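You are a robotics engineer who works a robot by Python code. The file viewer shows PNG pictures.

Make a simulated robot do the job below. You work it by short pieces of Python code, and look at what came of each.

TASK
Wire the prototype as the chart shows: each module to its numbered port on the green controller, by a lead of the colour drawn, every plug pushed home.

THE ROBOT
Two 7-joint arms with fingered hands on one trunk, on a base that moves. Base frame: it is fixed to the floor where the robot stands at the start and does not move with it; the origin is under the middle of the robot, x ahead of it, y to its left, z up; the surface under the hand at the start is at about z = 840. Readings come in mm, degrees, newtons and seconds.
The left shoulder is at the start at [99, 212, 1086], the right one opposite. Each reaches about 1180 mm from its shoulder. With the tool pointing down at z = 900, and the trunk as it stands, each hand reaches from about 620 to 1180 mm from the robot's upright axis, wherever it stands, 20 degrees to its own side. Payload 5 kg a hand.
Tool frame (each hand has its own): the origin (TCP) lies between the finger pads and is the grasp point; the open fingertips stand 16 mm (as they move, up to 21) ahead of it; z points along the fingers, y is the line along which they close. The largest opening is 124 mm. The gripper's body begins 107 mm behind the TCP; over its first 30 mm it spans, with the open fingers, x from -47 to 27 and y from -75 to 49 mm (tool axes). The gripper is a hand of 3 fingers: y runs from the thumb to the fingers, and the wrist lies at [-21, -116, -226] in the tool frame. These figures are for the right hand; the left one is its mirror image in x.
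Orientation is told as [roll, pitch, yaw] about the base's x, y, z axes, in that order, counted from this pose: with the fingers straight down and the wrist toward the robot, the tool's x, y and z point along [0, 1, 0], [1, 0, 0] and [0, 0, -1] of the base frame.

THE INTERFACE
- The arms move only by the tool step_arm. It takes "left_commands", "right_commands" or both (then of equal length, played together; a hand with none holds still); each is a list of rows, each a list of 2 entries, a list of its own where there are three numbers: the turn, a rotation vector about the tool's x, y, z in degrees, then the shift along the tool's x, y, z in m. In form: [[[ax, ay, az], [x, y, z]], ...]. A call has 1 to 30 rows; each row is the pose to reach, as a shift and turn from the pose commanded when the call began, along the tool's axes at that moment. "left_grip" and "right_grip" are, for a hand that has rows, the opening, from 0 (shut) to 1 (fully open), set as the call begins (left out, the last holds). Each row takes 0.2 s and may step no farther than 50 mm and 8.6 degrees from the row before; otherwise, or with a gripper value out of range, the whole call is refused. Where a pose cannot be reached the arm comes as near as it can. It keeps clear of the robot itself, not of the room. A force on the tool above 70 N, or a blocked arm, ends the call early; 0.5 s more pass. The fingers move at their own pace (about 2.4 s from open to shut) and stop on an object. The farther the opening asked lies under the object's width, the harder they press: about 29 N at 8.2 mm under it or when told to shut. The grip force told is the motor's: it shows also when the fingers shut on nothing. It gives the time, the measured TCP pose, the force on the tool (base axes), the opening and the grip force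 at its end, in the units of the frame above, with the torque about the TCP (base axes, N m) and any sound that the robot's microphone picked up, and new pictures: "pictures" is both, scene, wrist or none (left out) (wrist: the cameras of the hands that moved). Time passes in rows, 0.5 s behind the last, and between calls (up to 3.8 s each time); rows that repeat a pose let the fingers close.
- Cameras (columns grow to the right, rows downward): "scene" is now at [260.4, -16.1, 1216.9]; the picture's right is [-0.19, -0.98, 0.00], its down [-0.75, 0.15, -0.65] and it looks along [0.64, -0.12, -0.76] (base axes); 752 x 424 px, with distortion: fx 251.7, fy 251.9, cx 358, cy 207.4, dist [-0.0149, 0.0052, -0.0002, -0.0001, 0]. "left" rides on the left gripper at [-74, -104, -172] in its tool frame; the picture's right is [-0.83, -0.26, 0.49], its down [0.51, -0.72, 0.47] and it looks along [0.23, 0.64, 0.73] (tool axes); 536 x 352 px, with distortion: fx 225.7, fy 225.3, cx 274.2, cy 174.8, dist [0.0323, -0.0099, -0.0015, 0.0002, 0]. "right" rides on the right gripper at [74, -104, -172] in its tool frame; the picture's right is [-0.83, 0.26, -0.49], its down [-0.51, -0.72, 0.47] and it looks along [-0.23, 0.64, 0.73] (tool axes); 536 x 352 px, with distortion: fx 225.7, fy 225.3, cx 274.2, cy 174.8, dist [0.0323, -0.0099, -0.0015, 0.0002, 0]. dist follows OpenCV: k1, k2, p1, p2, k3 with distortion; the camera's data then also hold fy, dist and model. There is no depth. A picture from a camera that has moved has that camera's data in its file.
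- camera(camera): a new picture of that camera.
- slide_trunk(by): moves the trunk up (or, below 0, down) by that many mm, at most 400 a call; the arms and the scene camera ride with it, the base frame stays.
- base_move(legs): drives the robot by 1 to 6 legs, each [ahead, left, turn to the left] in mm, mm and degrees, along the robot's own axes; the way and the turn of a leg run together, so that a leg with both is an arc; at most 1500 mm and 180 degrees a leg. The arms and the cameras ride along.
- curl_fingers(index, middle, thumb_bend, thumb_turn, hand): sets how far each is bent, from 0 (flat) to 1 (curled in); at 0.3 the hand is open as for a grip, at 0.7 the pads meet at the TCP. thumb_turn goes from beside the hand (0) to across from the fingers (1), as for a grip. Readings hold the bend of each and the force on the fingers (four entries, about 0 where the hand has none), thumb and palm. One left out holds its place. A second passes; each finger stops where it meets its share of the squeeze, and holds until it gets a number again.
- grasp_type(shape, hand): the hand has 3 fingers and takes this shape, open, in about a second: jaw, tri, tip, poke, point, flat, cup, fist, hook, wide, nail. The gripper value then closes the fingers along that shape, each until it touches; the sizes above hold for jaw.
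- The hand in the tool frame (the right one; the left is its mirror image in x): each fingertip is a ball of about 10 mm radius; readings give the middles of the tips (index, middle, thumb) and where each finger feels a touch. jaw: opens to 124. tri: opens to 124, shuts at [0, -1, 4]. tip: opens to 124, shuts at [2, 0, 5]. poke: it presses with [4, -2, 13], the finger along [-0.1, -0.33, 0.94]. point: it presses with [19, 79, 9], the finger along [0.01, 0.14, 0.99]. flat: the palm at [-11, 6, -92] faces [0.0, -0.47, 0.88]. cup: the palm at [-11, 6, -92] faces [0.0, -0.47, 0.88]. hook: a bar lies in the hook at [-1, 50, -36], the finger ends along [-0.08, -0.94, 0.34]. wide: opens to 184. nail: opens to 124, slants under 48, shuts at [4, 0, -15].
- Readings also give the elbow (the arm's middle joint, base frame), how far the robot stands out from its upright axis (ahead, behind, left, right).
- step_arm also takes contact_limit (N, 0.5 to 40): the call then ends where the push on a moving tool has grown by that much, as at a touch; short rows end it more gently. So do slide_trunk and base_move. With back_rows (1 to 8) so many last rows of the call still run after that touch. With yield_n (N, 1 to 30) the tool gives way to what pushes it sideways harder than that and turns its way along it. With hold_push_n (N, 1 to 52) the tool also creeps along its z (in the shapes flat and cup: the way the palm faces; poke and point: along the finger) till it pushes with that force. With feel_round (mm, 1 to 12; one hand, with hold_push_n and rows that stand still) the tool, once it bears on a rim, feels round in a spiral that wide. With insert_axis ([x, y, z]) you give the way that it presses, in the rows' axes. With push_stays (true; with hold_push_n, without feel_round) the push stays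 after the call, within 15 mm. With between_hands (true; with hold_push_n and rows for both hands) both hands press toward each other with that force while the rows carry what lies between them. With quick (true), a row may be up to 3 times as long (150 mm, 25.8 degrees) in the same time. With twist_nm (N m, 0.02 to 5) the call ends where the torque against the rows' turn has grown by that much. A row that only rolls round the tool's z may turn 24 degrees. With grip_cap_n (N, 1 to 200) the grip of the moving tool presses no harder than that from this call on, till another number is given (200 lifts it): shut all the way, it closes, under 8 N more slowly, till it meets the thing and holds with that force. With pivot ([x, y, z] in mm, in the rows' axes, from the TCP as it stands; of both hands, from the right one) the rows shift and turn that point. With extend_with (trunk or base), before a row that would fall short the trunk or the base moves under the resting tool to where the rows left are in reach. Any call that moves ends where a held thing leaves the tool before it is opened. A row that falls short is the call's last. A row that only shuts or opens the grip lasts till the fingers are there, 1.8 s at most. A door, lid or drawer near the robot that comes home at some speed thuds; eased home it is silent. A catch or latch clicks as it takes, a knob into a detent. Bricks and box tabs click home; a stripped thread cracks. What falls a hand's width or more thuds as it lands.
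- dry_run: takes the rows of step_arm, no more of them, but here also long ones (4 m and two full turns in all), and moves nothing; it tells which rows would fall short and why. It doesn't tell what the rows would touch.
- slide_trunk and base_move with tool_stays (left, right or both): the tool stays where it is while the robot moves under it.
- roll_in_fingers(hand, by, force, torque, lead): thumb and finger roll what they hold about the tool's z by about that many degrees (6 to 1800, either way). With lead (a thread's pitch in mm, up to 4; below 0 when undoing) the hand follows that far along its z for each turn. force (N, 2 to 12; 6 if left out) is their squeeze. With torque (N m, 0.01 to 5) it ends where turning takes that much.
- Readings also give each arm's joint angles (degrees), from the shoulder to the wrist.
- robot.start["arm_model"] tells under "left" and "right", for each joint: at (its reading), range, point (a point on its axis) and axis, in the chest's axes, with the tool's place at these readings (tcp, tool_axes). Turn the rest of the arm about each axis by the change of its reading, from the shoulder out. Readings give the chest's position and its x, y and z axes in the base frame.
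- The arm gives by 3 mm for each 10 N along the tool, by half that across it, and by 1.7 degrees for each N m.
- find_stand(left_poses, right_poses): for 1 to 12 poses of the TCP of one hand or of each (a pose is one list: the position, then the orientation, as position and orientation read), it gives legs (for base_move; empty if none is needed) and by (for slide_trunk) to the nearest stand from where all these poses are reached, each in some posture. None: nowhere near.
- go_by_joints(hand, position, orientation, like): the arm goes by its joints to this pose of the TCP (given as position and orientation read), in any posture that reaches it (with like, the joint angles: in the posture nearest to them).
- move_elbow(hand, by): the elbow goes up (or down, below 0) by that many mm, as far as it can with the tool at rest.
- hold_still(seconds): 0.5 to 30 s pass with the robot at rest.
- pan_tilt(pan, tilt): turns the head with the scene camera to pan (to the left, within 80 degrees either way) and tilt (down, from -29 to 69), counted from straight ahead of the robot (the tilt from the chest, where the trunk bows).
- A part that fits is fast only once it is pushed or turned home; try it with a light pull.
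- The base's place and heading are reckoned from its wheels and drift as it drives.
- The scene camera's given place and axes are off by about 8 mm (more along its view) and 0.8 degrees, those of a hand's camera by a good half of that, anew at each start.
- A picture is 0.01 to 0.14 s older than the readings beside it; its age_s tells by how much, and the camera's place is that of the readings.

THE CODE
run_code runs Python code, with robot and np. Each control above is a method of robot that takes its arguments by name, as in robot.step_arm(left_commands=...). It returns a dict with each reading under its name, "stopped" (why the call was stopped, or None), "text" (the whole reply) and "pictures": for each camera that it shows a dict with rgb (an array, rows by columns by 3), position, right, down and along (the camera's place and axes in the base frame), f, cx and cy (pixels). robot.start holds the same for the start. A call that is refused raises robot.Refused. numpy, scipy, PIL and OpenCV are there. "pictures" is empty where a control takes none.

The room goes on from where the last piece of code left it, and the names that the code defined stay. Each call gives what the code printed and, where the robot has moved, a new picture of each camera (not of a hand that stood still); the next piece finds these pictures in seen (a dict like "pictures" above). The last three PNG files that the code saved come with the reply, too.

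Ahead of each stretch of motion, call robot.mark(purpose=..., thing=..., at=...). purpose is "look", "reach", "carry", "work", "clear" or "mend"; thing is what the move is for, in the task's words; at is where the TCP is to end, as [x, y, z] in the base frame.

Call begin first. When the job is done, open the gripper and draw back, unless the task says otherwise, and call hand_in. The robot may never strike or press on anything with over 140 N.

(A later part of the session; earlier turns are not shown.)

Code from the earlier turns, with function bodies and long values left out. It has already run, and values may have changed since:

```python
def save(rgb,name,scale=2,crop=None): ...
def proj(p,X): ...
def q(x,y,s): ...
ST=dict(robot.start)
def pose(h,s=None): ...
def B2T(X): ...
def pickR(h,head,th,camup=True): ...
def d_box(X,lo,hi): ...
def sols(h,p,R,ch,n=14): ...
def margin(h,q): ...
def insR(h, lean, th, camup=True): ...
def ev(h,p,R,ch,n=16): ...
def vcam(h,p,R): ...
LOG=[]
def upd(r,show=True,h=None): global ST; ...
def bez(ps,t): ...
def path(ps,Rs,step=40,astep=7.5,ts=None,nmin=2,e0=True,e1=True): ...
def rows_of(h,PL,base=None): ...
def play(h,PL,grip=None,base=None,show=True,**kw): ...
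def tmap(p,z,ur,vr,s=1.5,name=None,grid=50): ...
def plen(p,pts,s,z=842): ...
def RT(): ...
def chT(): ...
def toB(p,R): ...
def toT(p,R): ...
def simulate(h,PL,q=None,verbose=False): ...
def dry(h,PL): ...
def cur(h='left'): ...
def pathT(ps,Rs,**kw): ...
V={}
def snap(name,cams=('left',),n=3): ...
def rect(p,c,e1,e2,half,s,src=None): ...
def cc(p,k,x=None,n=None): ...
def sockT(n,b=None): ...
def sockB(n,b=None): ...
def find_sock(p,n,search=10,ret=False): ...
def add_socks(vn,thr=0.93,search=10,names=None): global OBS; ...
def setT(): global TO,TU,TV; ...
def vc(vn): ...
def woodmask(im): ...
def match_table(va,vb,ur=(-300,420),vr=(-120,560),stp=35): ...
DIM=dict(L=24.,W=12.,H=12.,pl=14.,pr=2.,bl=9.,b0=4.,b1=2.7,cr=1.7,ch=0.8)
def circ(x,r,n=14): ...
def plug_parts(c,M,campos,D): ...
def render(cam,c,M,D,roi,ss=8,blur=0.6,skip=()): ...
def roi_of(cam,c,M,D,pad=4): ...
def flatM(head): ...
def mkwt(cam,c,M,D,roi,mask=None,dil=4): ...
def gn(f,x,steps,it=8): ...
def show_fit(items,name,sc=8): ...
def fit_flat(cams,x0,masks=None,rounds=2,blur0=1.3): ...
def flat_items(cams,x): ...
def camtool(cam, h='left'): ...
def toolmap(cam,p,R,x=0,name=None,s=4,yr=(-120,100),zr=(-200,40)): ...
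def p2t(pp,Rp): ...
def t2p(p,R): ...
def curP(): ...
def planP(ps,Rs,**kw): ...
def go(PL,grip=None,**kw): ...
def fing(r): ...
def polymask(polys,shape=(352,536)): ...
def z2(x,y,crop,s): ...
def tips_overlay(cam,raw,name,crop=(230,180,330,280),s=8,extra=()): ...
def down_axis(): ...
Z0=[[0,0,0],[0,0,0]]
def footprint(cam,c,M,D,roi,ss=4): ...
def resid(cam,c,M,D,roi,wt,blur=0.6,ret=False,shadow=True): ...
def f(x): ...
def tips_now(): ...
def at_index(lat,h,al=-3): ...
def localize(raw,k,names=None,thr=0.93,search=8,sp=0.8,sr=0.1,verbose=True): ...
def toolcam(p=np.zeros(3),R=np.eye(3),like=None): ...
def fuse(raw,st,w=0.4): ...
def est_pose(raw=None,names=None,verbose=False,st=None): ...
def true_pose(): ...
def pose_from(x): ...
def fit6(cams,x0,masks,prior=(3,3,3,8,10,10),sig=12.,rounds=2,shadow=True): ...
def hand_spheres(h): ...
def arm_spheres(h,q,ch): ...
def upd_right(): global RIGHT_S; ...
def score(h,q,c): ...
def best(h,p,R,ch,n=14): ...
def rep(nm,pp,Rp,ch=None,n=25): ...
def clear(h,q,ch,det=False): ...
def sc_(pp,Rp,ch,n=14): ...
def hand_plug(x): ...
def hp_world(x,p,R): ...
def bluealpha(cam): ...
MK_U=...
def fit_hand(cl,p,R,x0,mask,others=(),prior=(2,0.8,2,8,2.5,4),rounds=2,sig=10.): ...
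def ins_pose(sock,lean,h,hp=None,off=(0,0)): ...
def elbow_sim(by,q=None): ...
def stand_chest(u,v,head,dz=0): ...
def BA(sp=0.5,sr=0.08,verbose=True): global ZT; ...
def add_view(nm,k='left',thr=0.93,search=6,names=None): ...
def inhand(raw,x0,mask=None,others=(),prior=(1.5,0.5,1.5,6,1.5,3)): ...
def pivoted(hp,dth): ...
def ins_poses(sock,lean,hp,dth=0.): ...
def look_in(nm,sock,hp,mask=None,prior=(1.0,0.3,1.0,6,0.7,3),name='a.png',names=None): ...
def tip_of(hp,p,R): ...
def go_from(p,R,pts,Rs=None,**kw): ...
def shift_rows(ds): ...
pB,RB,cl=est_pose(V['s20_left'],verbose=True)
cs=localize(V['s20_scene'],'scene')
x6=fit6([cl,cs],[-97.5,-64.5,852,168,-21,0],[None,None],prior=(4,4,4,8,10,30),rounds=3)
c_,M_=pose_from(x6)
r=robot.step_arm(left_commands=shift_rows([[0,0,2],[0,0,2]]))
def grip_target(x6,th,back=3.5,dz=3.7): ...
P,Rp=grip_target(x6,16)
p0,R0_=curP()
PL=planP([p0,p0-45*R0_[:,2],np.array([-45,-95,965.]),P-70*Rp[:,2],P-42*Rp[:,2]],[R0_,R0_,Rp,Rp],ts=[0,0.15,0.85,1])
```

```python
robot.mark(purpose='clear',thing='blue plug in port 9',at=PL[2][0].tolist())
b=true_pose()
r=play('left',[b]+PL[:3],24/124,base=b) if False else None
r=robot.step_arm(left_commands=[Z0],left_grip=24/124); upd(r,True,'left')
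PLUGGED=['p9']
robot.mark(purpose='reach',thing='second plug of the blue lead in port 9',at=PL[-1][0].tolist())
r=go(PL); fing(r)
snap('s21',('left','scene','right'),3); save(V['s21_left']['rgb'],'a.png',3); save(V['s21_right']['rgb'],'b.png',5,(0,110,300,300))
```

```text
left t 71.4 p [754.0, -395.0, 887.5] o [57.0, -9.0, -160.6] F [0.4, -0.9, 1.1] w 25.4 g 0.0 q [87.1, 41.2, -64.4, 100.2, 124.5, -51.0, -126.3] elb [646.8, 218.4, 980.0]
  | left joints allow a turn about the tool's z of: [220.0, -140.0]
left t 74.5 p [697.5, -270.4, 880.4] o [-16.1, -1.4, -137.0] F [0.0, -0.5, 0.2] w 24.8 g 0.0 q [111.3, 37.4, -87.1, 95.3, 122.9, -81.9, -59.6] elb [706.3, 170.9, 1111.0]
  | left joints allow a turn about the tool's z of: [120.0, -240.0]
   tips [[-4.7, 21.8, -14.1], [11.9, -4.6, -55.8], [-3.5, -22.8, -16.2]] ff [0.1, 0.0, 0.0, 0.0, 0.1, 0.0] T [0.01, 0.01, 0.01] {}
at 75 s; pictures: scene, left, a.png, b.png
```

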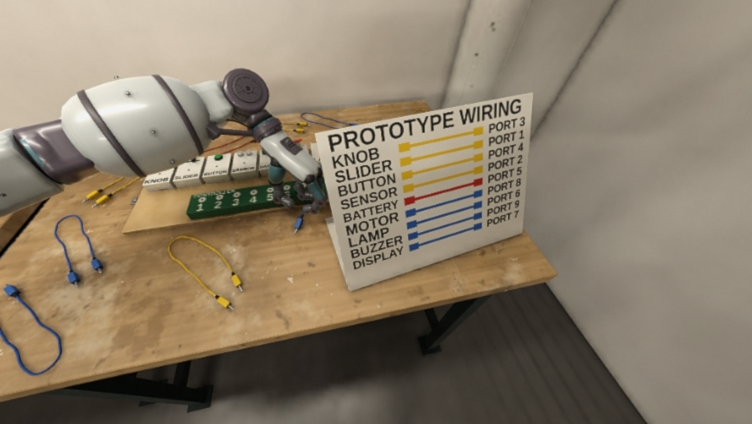

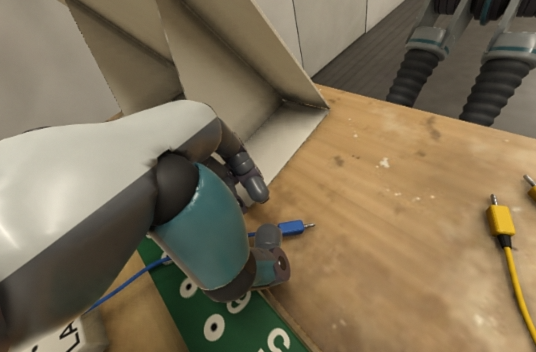

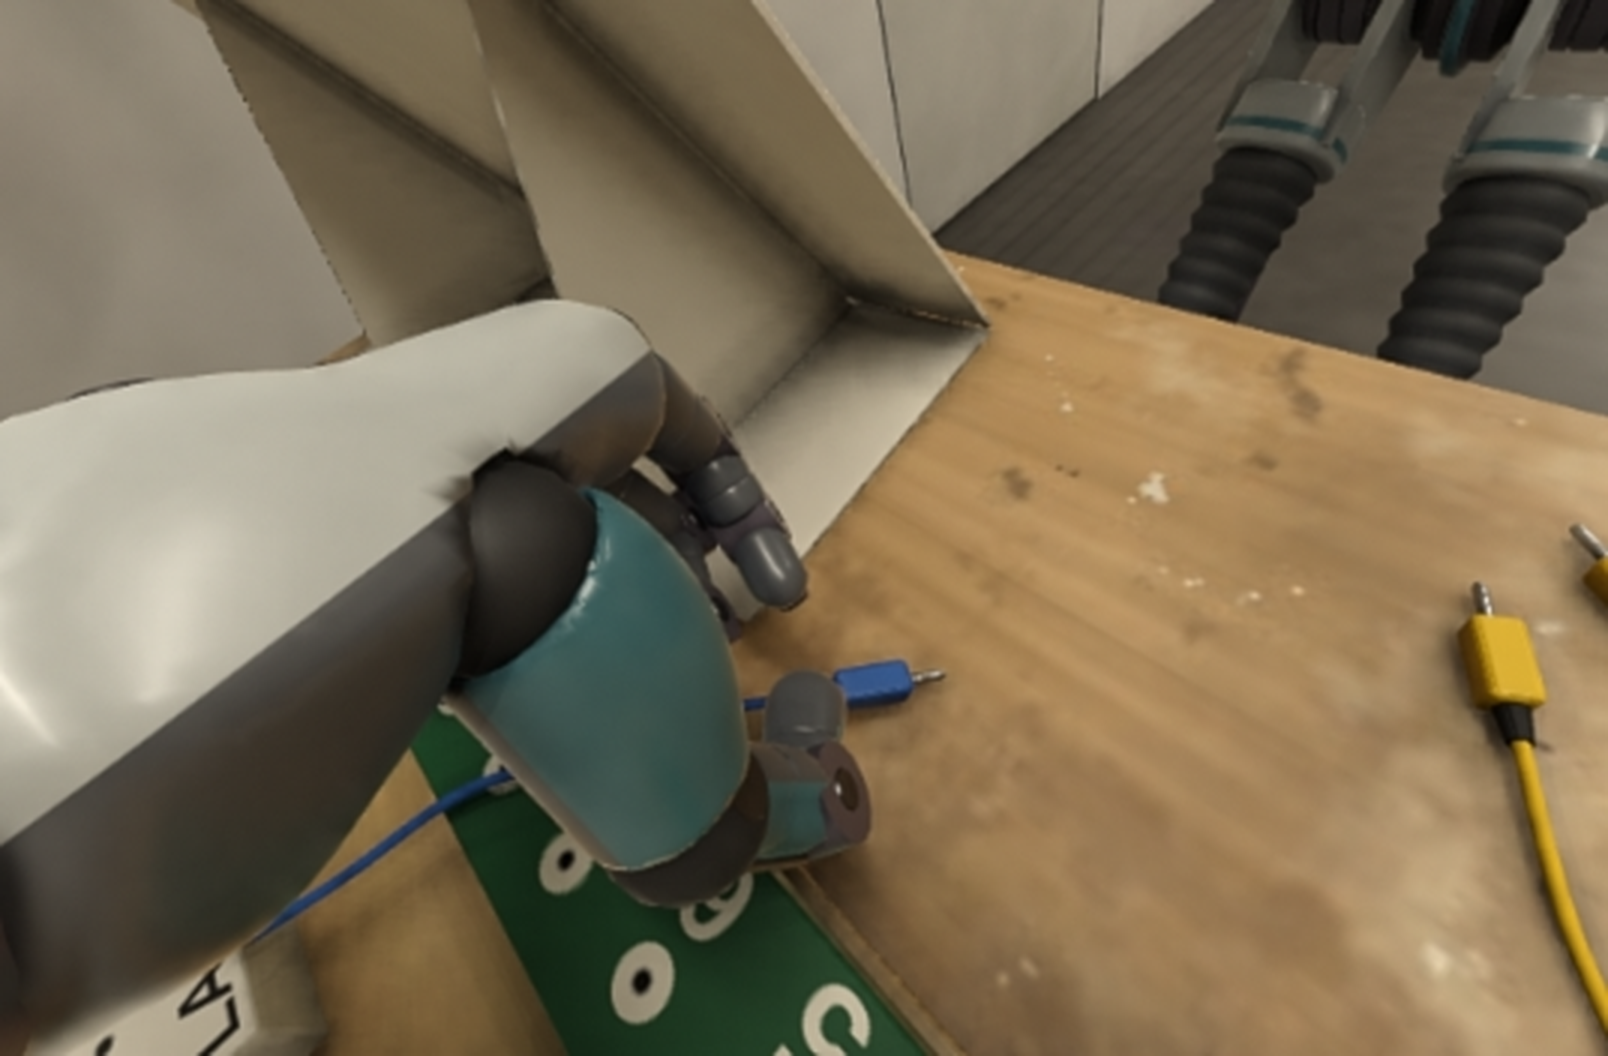

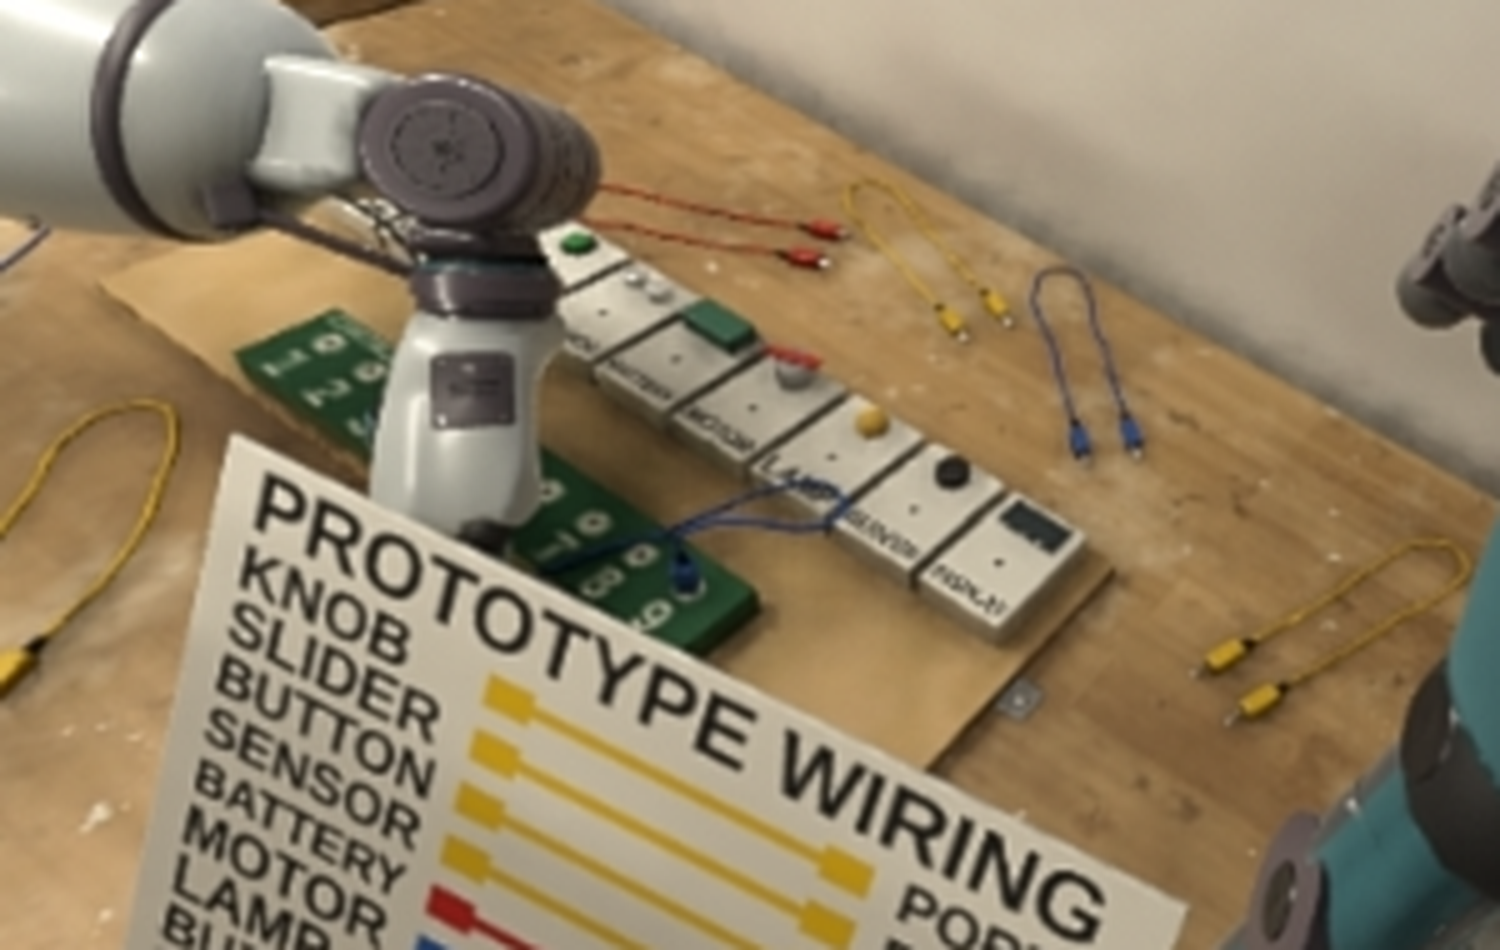

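```python
pB,RB,cl=est_pose(V['s21_left'],verbose=True); cs=localize(V['s21_scene'],'scene')
mk=polymask([[q(760,745,3),q(765,690,3),q(790,668,3),q(825,668,3),q(848,700,3),q(850,750,3)]])
print(mk.mean())
x6b=fit6([cl,cs],x6,[mk,None],prior=(3,3,3,8,10,30),rounds=3)
print(x6b.round(1)); show_fit([(c_,*pose_from(x6b),DIM) for c_ in (cl,cs)],'a.png')
c_,M_=pose_from(x6b); print('tip',B2T(c_+27.4*M_[:,0]).round(1))
```

```text
no sockets
scene ['p1', 'p3', 'p4', 'p5', 'p6', 'm2', 'm3'] n [ 0.09  0.06  0.06 -0.01  0.   -0.01] rms 0.05
0.99610436
[-98.1 -60.9 853.2 150.1 -19.1  11.6]
tip [-120.5  -48.   844.2]
at 75 s; pictures: a.png
```

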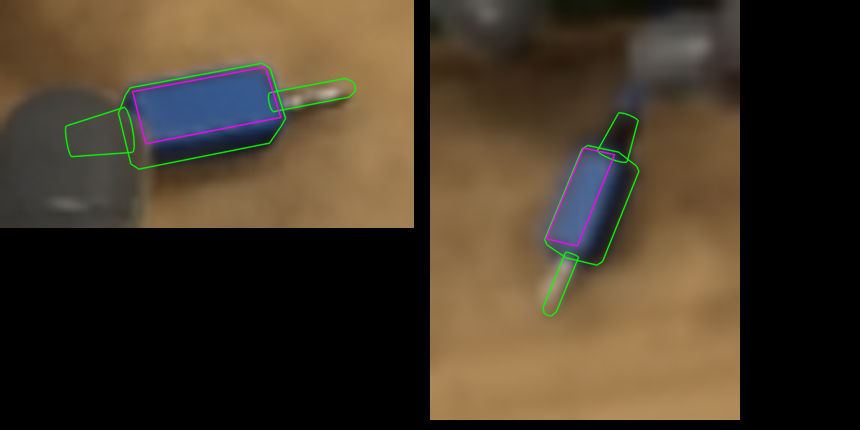

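```python
c0=cc(fuse(V['s21_left'],ST),'left')
for n in ('p5','p6','p7'): print(n,proj(c0,sockB(n)).round(1),find_sock(c0,n,8))
```

```text
p5 [[247.2 383.9]] None
p6 [[213.4 328.9]] None
p7 [[188.1 288.1]] (array([188.46524655, 286.27745808]), np.float32(0.8209506), array([-0.93554452, -0.9739598 ]))
at 75 s; pictures: none, as the robot has not moved
```

```python
xa=(x6+x6b)/2; P,Rp=grip_target(xa,16,back=3.5); print(P)
p0,R0_=curP()
PL=planP([p0,P-15*Rp[:,2],P],[R0_,Rp,Rp],ts=[0,0.6,1],step=12)
robot.mark(purpose='reach',thing='second plug of the blue lead in port 9',at=PL[-1][0].tolist())
r=go(PL,contact_limit=3.5); fing(r)
snap('s22',('left',),3); save(V['s22_left']['rgb'],'a.png',8,(200,160,340,290))
```

```text
[-93.72845787 -62.86109846 857.28044517]
left t 76.6 p [690.4, -262.4, 839.3] o [-16.1, -1.5, -135.5] F [0.2, 0.2, -0.2] w 24.8 g 0.0 q [108.5, 38.4, -88.4, 96.3, 120.7, -78.6, -60.1] elb [698.9, 183.6, 1092.2]
  | left joints allow a turn about the tool's z of: [120.0, -230.0]
   tips [[-4.7, 21.8, -14.1], [11.9, -4.6, -55.8], [-3.5, -22.8, -16.2]] ff [0.1, 0.1, 0.0, 0.0, 0.1, 0.1] T [0.02, 0.02, -0.03] {}
at 77 s; pictures: scene, left, a.png
```

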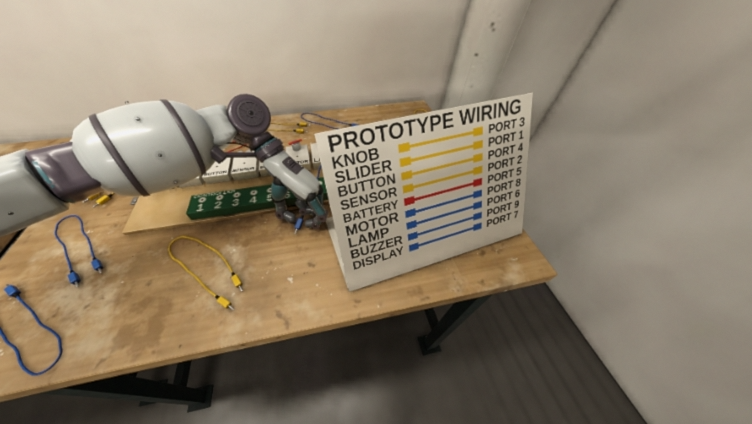

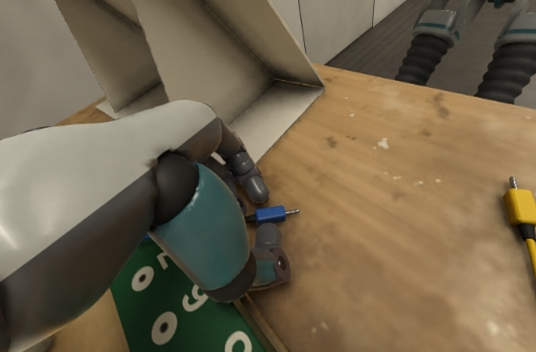

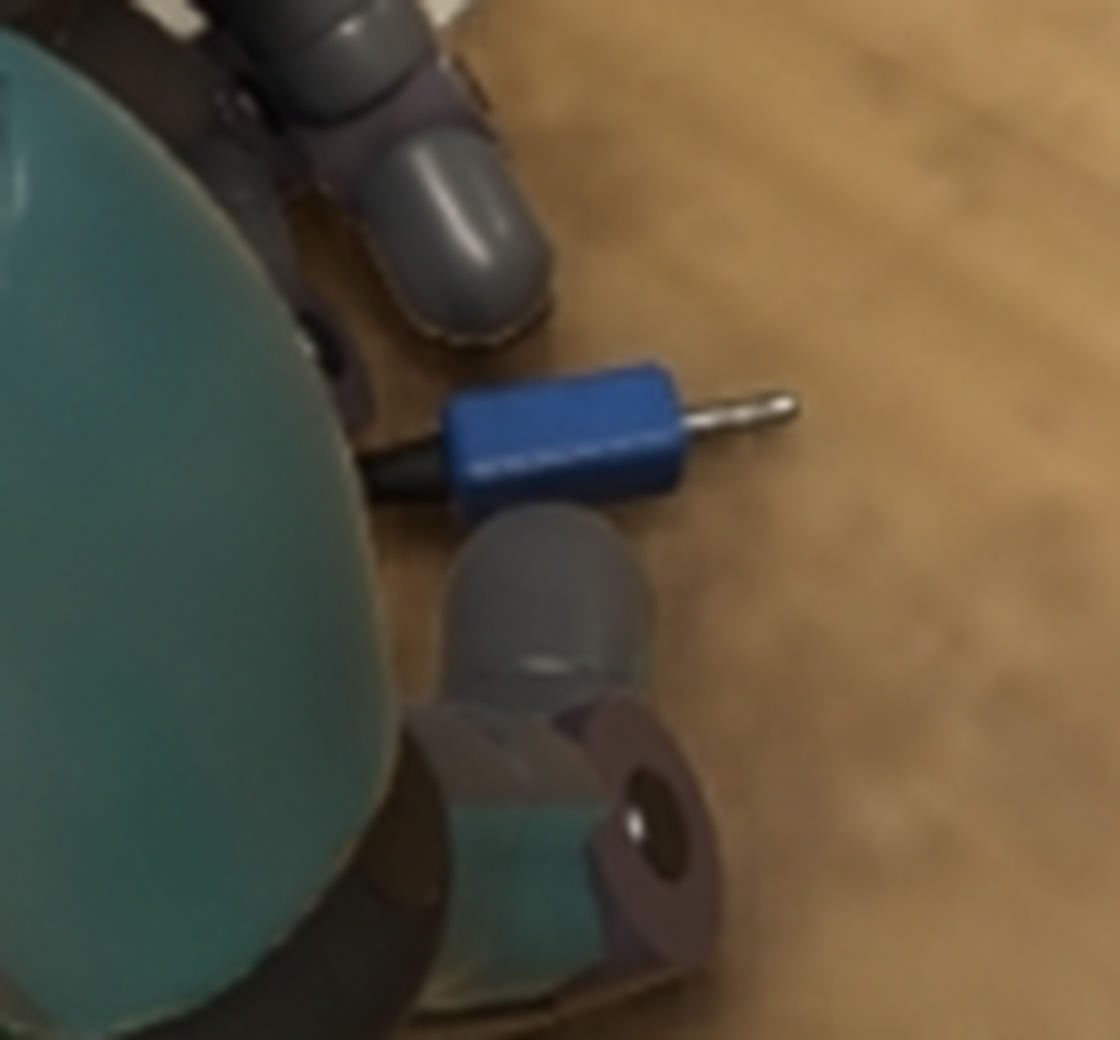

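```python
def est_pose(raw=None,names=None,verbose=False,st=None,search=5):
    raw=raw or robot.camera(camera='left')['pictures']['left']
    raw=fuse(raw,st or ST)
    cam=localize(raw,'left',names,verbose=verbose,sp=0.45,sr=0.07,search=search); n=cam.get('n',np.zeros(6))
    p,R=camtool(cc(raw,'left',np.zeros(6),n))
    return p,R,cam
pB,RB,cl=est_pose(V['s22_left'],verbose=True); snap('s22',('scene',),3); cs=localize(V['s22_scene'],'scene')
cr=(200,160)
mk=polymask([[z2(440,700,cr,8),z2(440,570,cr,8),z2(490,505,cr,8),z2(580,495,cr,8),z2(655,570,cr,8),z2(660,700,cr,8)],[z2(300,300,cr,8),z2(380,400,cr,8),z2(370,470,cr,8),z2(400,700,cr,8),z2(100,700,cr,8)],[z2(380,260,cr,8),z2(420,345,cr,8),z2(500,355,cr,8),z2(560,300,cr,8),z2(550,220,cr,8)]])
x6c=fit6([cl,vcl21:=est_pose(V['s21_left'],verbose=True,st=V['s21_st'])[2],cs],xa,[mk,polymask([[q(760,745,3),q(765,690,3),q(790,668,3),q(825,668,3),q(848,700,3),q(850,750,3)]]),None],prior=(2,2,1,8,5,30),rounds=3)
print(x6c.round(1)); show_fit([(c_,*pose_from(x6c),DIM) for c_ in (cl,vcl21,cs)],'a.png')
c_,M_=pose_from(x6c); print('tip',B2T(c_+27.4*M_[:,0]).round(1),'in tool',(RB.T@(c_-pB)).round(1),(RB.T@M_).round(2))
```

```text
left ['p6', 'p7'] n [ 0.49  0.49 -0.   -0.03  0.12  0.01] rms 0.1
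scene ['p1', 'p3', 'p4', 'm3', 'm4', 'm6'] n [ 0.11  0.13 -0.44 -0.    0.03 -0.02] rms 0.06
left ['p6'] n [-0.03  0.92 -0.51 -0.07 -0.01 -0.01] rms 0.02
[-97.2 -61.1 850.5 149.2 -15.   10.3]
tip [-119.9  -47.6  843.4] in tool [-6.8 -1.  -9.4] [[-0.85 -0.14 -0.5 ]
 [-0.06  0.98 -0.17]
 [ 0.52 -0.11 -0.85]]
at 77 s; pictures: a.png
```

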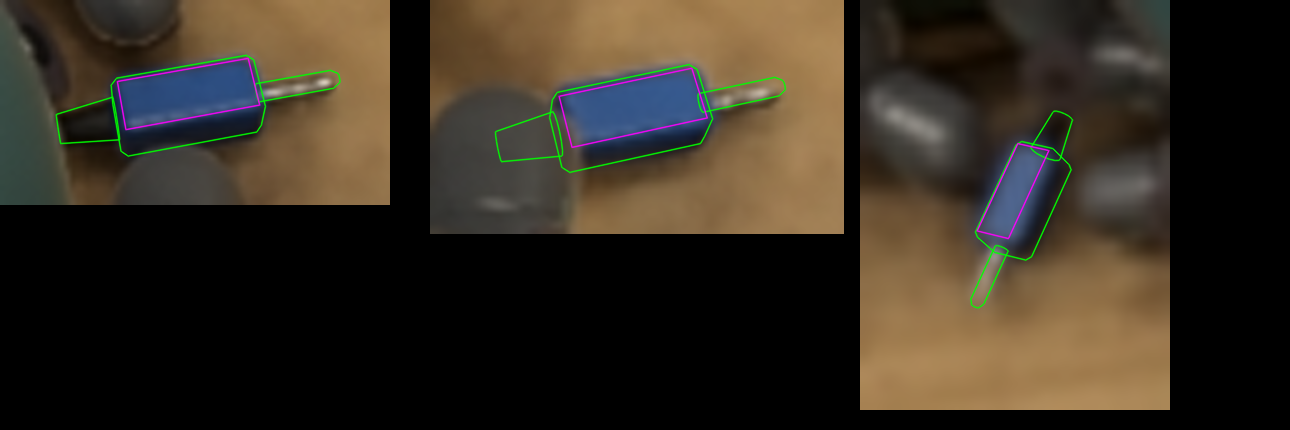

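```python
p0,R0_=t2p(*toT(pB,RB)); Rp=pickR('left',149,19,True); P=p0+1.5*Rp[:,2]
PL=[toB(*p2t(P,Rp))]*6
r=play('left',PL,0,base=(pB,RB),grip_cap_n=12); fing(r)
raw=snap('s23',('left','scene'),3); hp,it=inhand(raw,[-7,-1.2,-11,35,-6,0]); show_fit(it,'a.png'); save(raw['rgb'],'b.png',8,(200,160,340,290))
```

```text
left t 78.3 p [688.5, -262.8, 837.7] o [-18.8, -1.6, -135.4] F [-0.4, -0.3, 0.0] w 6.2 g 12.1 q [108.3, 37.5, -88.7, 94.6, 121.9, -80.4, -59.6] elb [699.3, 174.5, 1092.6]
  | left joints allow a turn about the tool's z of: [120.0, -230.0]
   tips [[-7.5, 11.3, -13.8], [12.2, -5.1, -63.2], [-2.9, -16.0, -17.2]] ff [10.2, 0.0, 0.0, 0.0, 10.0, 0.1] T [-0.02, -0.02, 0.0] {'left_touch': [[-5.1, 4.3, -12.8], None, [-3.7, -8.1, -14.1]]}
in hand [ -5.7  -1.7 -10.6  36.9  -5.6   7.2] tip [-27.5  -4.4   5.8]
at 78 s; pictures: scene, left, a.png, b.png
```

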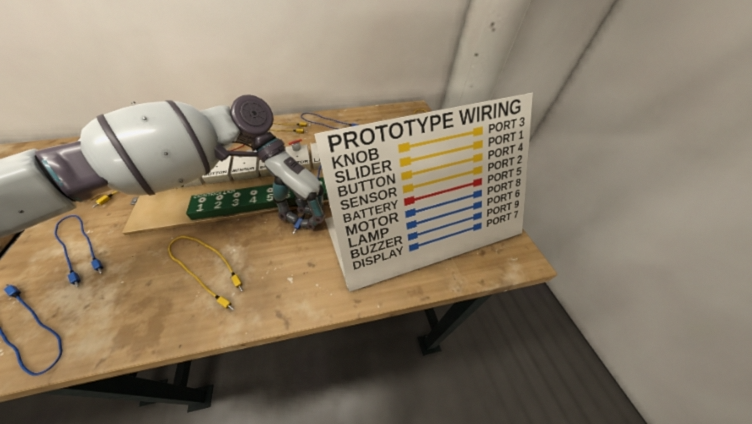

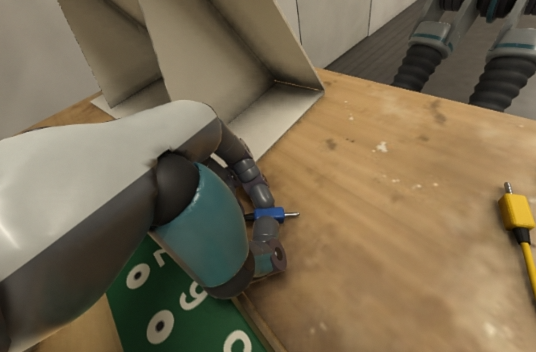

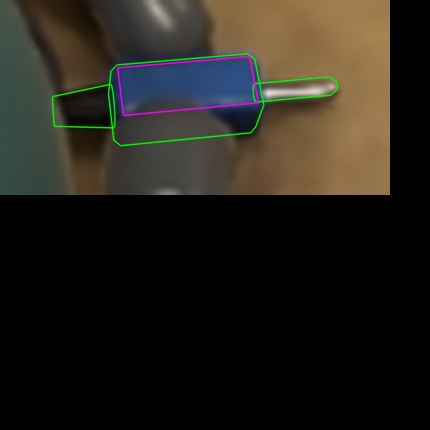

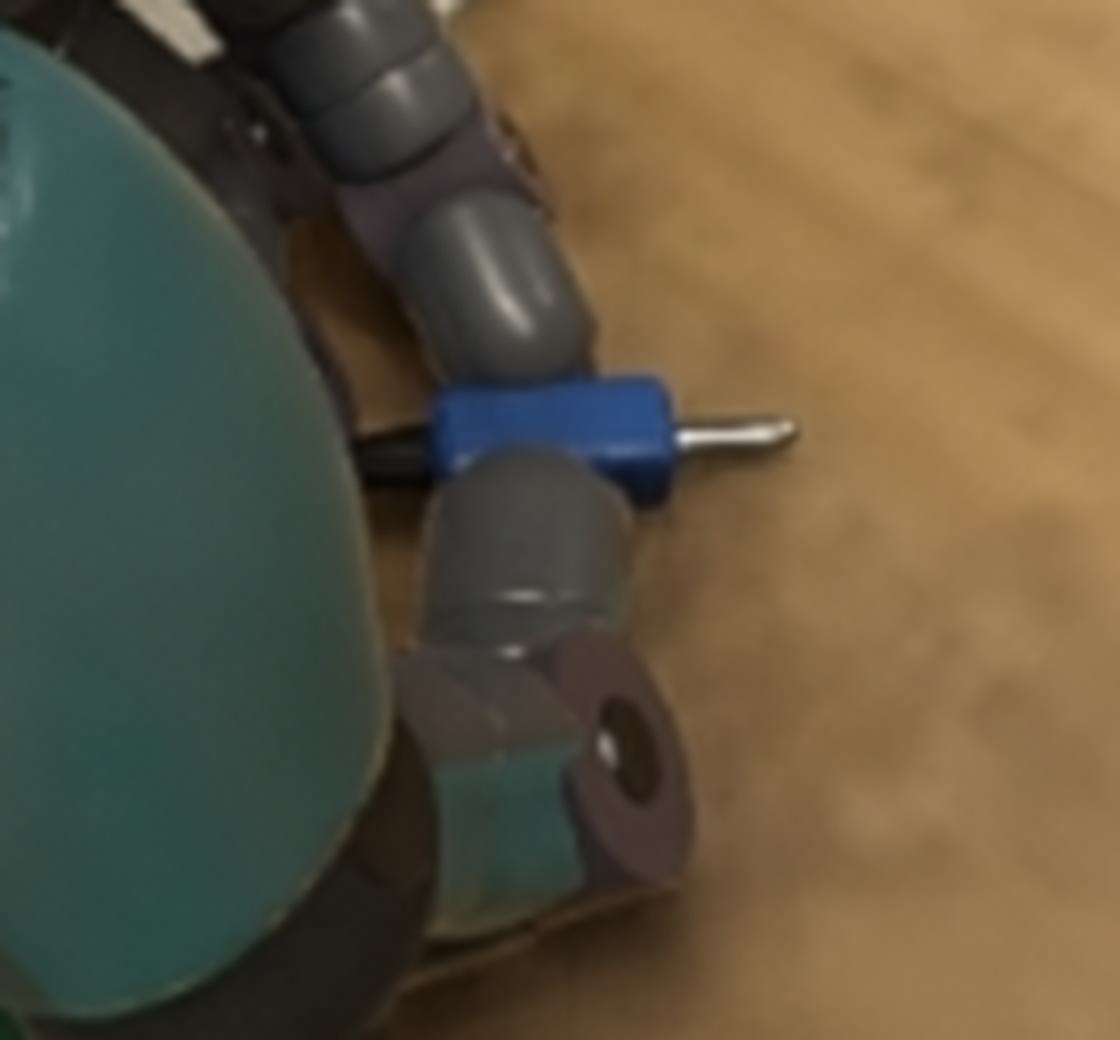

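```python
HP=hp.copy(); HP[5]=3
for lean in (150,160,170,180,190):
    p,R=ins_pose('m8',lean,-14,HP); rep('lean %d'%lean,*t2p(p,R))
p0,R0_=curP()
for lean in (160,170):
    pH,RH=t2p(*ins_pose('m8',lean,35,HP)); print(pH)
    PL=planP([p0,p0+[0,0,60],np.array([-40,-105,990.]),np.array([80,-195,985.]),pH],[R0_,R0_,RH],ts=[0,0.1,0.9] if 0 else [0,0.1,1],step=30)
    qq=simulate('left',PL)
    simulate('left',[toB(*ins_pose('m8',lean,h,HP)) for h in (30,15,0,-15)],qq)
```

```text
lean 150 37 q[109, 34, -90, 94, 110, -21, -96] {'table': 64, 'boxes': 7, 'feat': 13, 'plugs': 37}
lean 160 37 q[111, 35, -95, 98, 70, -16, -50] {'table': 64, 'boxes': 7, 'feat': 17, 'plugs': 32}
lean 170 37 q[89, 31, -67, 102, 47, -37, -42] {'table': 43, 'boxes': 7, 'feat': 19, 'plugs': 33}
lean 180 37 q[115, 32, -100, 104, 19, -33, 12] {'chart': 65, 'table': 64, 'boxes': 7, 'feat': 19, 'plugs': 30}
lean 190 35 q[105, 29, -88, 106, 16, -48, 8] {'chart': 45, 'table': 64, 'boxes': 7, 'feat': 16, 'plugs': 31}
[ 117.11898791 -214.93720869  945.93092451]
n 14 q_end [106.  35. -82. 100.  73. -26. -56.] elbowT [-212.  336. 1077.] err 0.0 margin 38 {'chart': 55, 'table': 71, 'wall': 318, 'boxes': 19, 'feat': 42, 'plugs': 59, 'self': 342, 'rarm': 431}
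n 4 q_end [103.  34. -83.  98.  71. -23. -57.] elbowT [-217.  333. 1053.] err 0.0001 margin 45 {'chart': 85, 'table': 63, 'wall': 318, 'boxes': 6, 'feat': 16, 'plugs': 31, 'self': 375, 'rarm': 453}
[ 117.01395814 -215.45763508  945.93092451]
n 14 q_end [106.  34. -82. 104.  47. -31. -27.] elbowT [-209.  331. 1074.] err 0.0001 margin 36 {'chart': 54, 'table': 71, 'wall': 325, 'boxes': 19, 'feat': 45, 'plugs': 58, 'self': 331, 'rarm': 425}
n 4 q_end [101.  34. -83. 102.  43. -29. -27.] elbowT [-216.  327. 1044.] err 0.0001 margin 41 {'chart': 60, 'table': 63, 'wall': 325, 'boxes': 6, 'feat': 19, 'plugs': 32, 'self': 360, 'rarm': 445}
at 78 s; pictures: none, as the robot has not moved
```

```python
LEAN=165
pH,RH=t2p(*ins_pose('m8',LEAN,25,HP))
PL=planP([p0,p0+[0,0,60],np.array([-40,-105,990.]),np.array([95,-205,985.]),pH],[R0_,R0_,RH],ts=[0,0.1,1],step=30)
robot.mark(purpose='carry',thing='blue plug to the BUZZER socket',at=PL[-1][0].tolist())
r=go(PL); fing(r)
hp,p,R=look_in('s24','m8',HP)
snap('s24',('right',),3); save(V['s24_right']['rgb'],'b.png',5,(0,110,300,300))
```

```text
left t 81.6 p [856.7, -478.6, 930.9] o [52.7, -5.3, -119.4] F [0.1, -0.7, -0.3] w 5.8 g 11.9 q [105.1, 34.6, -82.4, 102.0, 57.8, -28.0, -40.0] elb [700.4, 151.5, 1074.5]
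  | left joints allow a turn about the tool's z of: [220.0, -230.0]
   tips [[-5.7, 11.4, -14.4], [11.6, -2.9, -71.1], [-1.6, -16.7, -16.9]] ff [10.5, 0.1, 0.0, 0.1, 10.5, 0.1] T [0.0, 0.02, 0.0] {'left_touch': [[-3.4, 3.6, -12.9], None, [-3.0, -7.7, -13.7]]}
in hand [ -5.5  -1.7 -10.4  36.9  -5.6  -2.9] tip [-27.3  -4.4   5.9]
left ['m7', 'm8'] n [-0.59  0.82  0.18 -0.02  0.02  0.08] rms 0.08
tip rel [ 0.2  1.2 26.7] axis [-0.006  0.007 -1.   ]
at 82 s; pictures: scene, left, a.png, b.png
```

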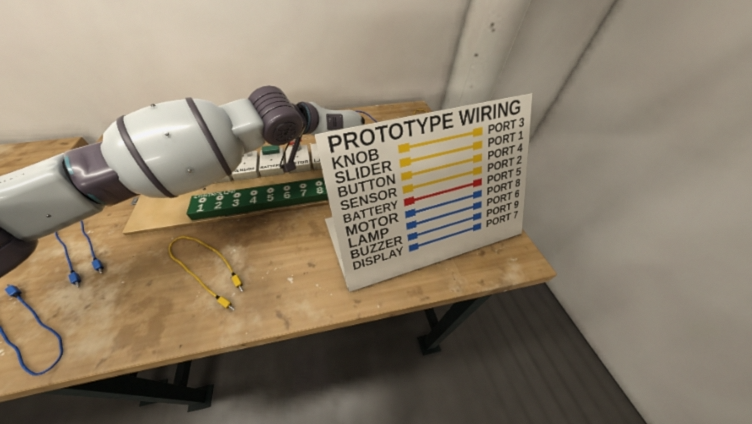

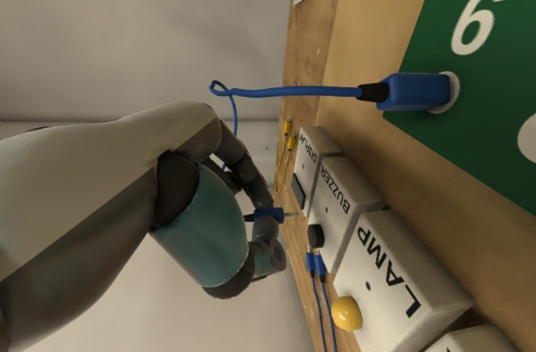

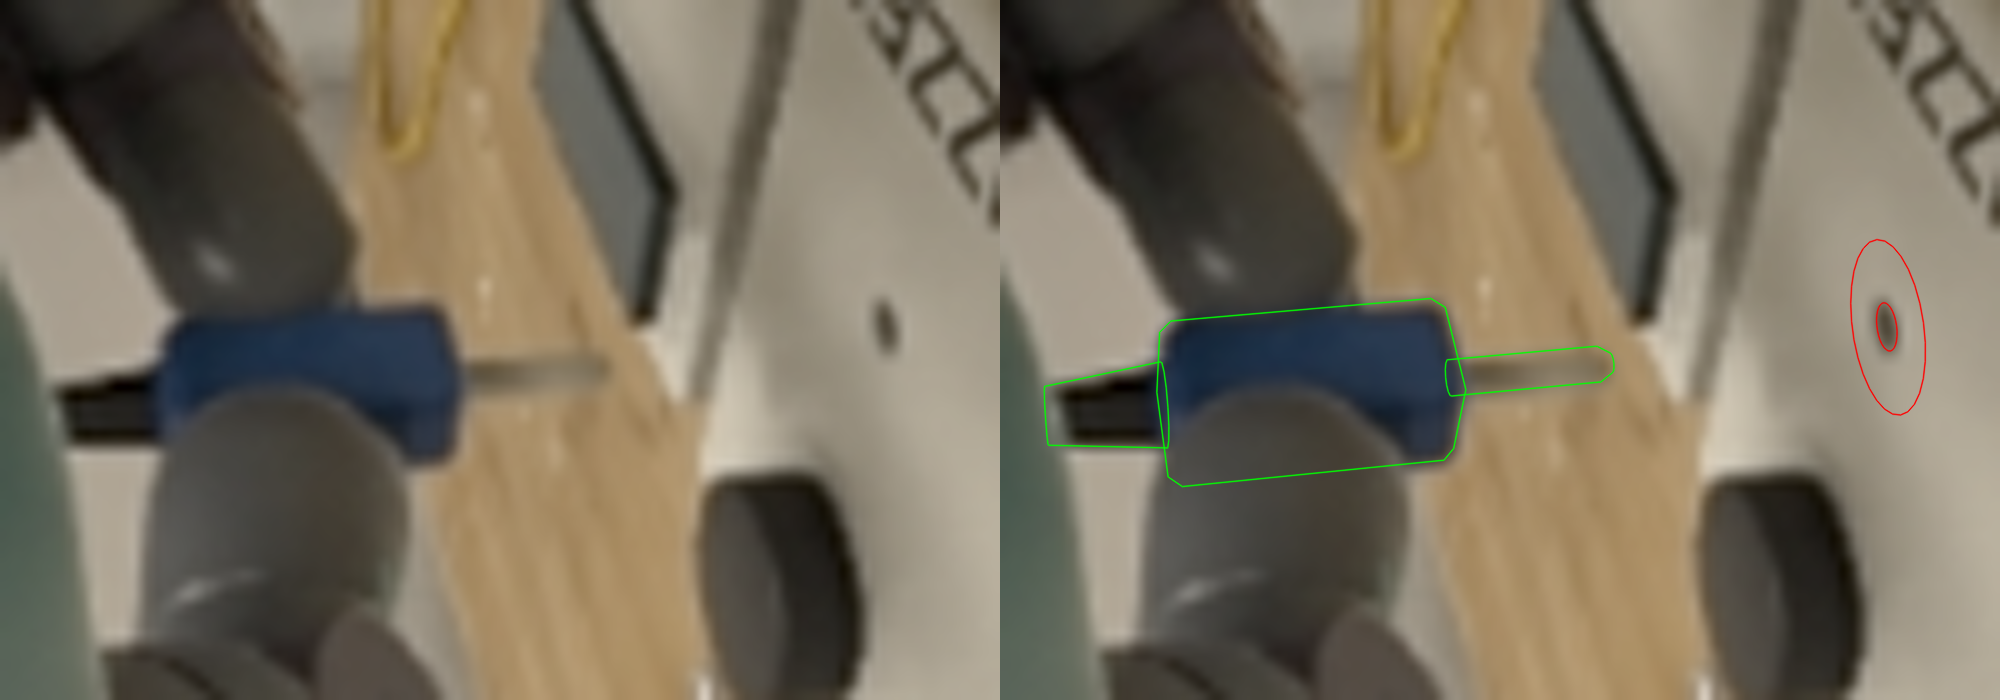

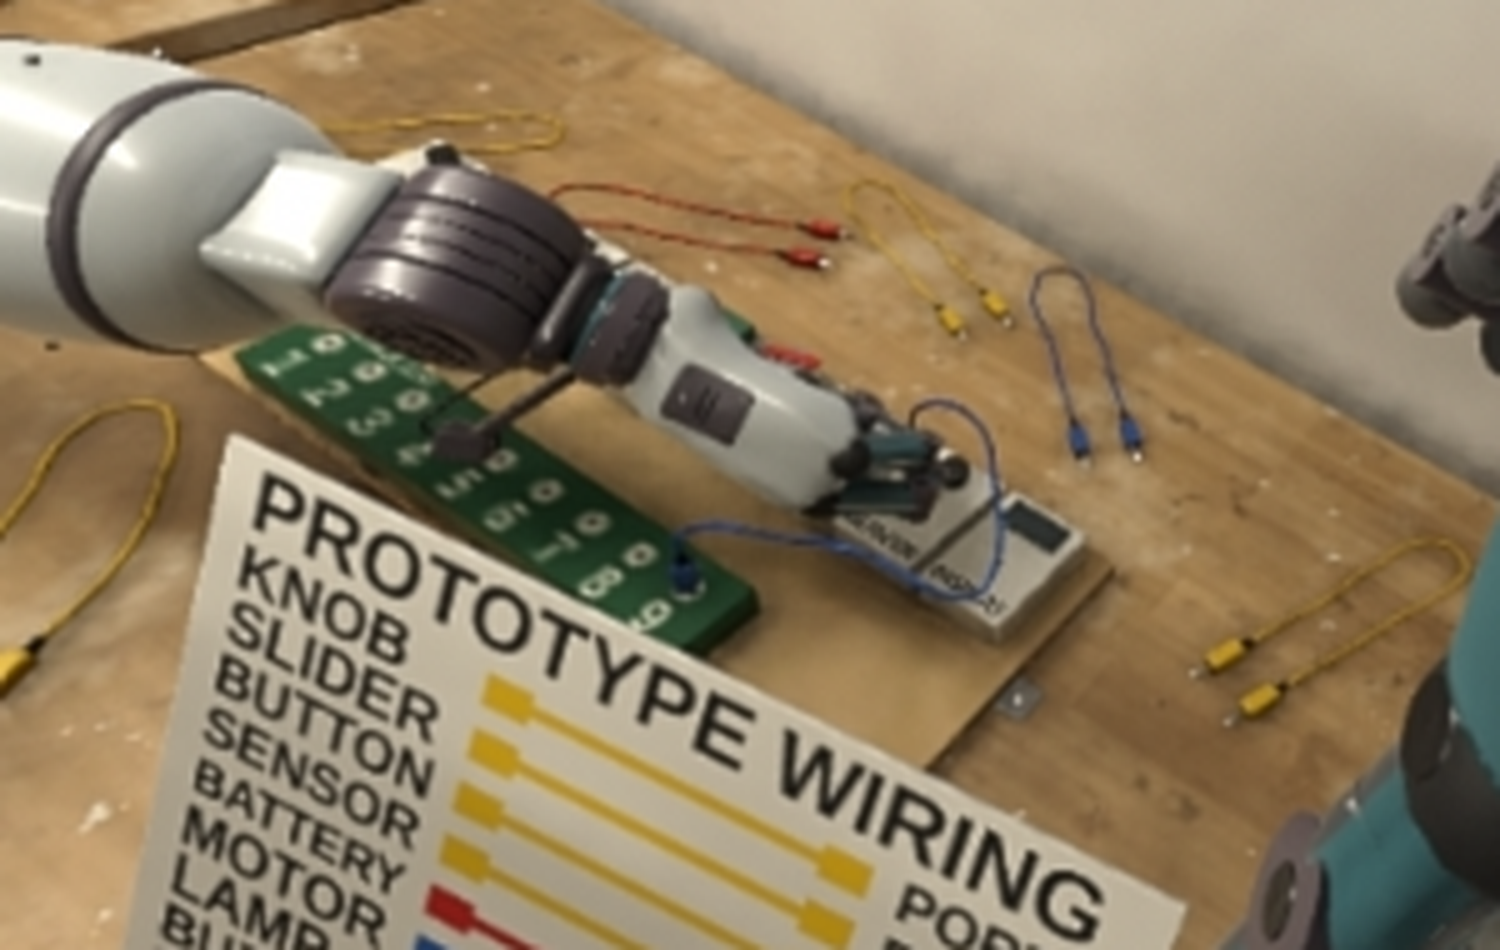

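```python
pB3,RB3,cl3=est_pose(V['s23_left'],verbose=True,st=V['s23_st']); cs3=localize(V['s23_scene'],'scene')
hp3=np.array([-5.7,-1.7,-10.6,36.9,-5.6,0])
print('tip at pick',tip_of(hp3,*toT(pB3,RB3)).round(1))
save(V['s23_scene']['rgb'],'b.png',16,(275,200,325,245))
x,it=fit_hand(cl3,pB3,RB3,hp3,MK_U,others=[(cs3,None)],prior=(2,1.0,2,8,4,4)); print(x.round(1),tip_of(x[:6],*toT(pB3,RB3)).round(1), (hand_plug(x)[0]+27.4*hand_plug(x)[1][:,0]).round(1)); show_fit(it,'a.png')
for y0,yaw in ((-1.2,-4),(-1.7,-6),(-2.3,-9)):
    h_,_=inhand(V['s24_left'],[-5.5,y0,-10.4,37,yaw,0],prior=(3,1.5,3,10,6,5))
```

```text
left ['p6', 'p7'] n [-0.07  0.96 -0.93 -0.07  0.06  0.05] rms 0.13
scene ['p1', 'p3', 'p4', 'm4'] n [-0.04  0.17 -0.08  0.01  0.02 -0.01] rms 0.06
tip at pick [-117.9  -47.   841. ]
[ -6.1  -1.6 -10.4  29.9 -10.    8.   -0.1   0.8   0.3] [-117.7  -44.7  844.2] [-29.4  -6.4   3.1]
in hand [ -6.3  -3.  -12.4  38.8  -4.4  -6.4] tip [-27.5  -5.1   4.7]
in hand [ -6.3  -3.  -12.6  38.5  -4.7  -5.5] tip [-27.7  -5.3   4.4]
in hand [ -5.9  -2.4 -11.6  34.8  -6.7  -5.1] tip [-28.2  -5.6   3.9]
at 82 s; pictures: b.png, a.png
```

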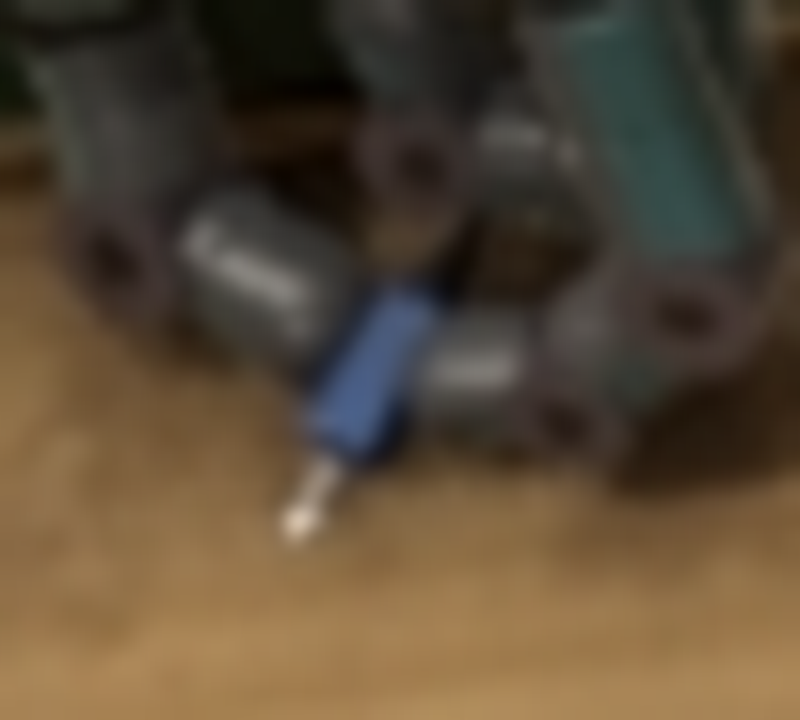

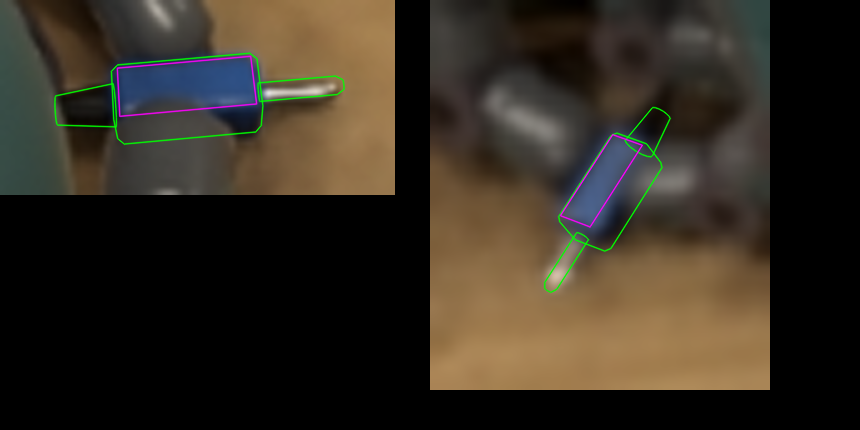

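```python
HP=np.array([-5.9,-2.4,-11.6,34.8,-6.7,-3.])
p1,R1=ins_pose('m8',LEAN,2.5,HP)
PL=pathT([p,p1+[0,0,8],p1],[R,R1,R1],ts=[0,0.6,1],step=10)
r=play('left',PL,base=toB(p,R))
hp,p,R=look_in('s25','m8',HP)
```

```text
left t 82.7 p [856.6, -482.7, 906.7] o [55.5, -6.8, -125.9] F [-0.3, 0.3, -1.0] w 5.8 g 12.5 q [108.1, 35.4, -89.9, 99.3, 71.5, -16.6, -54.9] elb [701.2, 154.7, 1086.0]
  | left joints allow a turn about the tool's z of: [230.0, -260.0]
in hand [ -6.1  -2.7 -11.9  35.   -6.9  -5. ] tip [-28.4  -6.    3.7]
left ['p8'] n [-0.15  0.81  0.39 -0.02 -0.01  0.01] rms 0.01
tip rel [ 0.6 -0.2  1.7] axis [ 0.007 -0.    -1.   ]
at 83 s; pictures: scene, left, a.png
```

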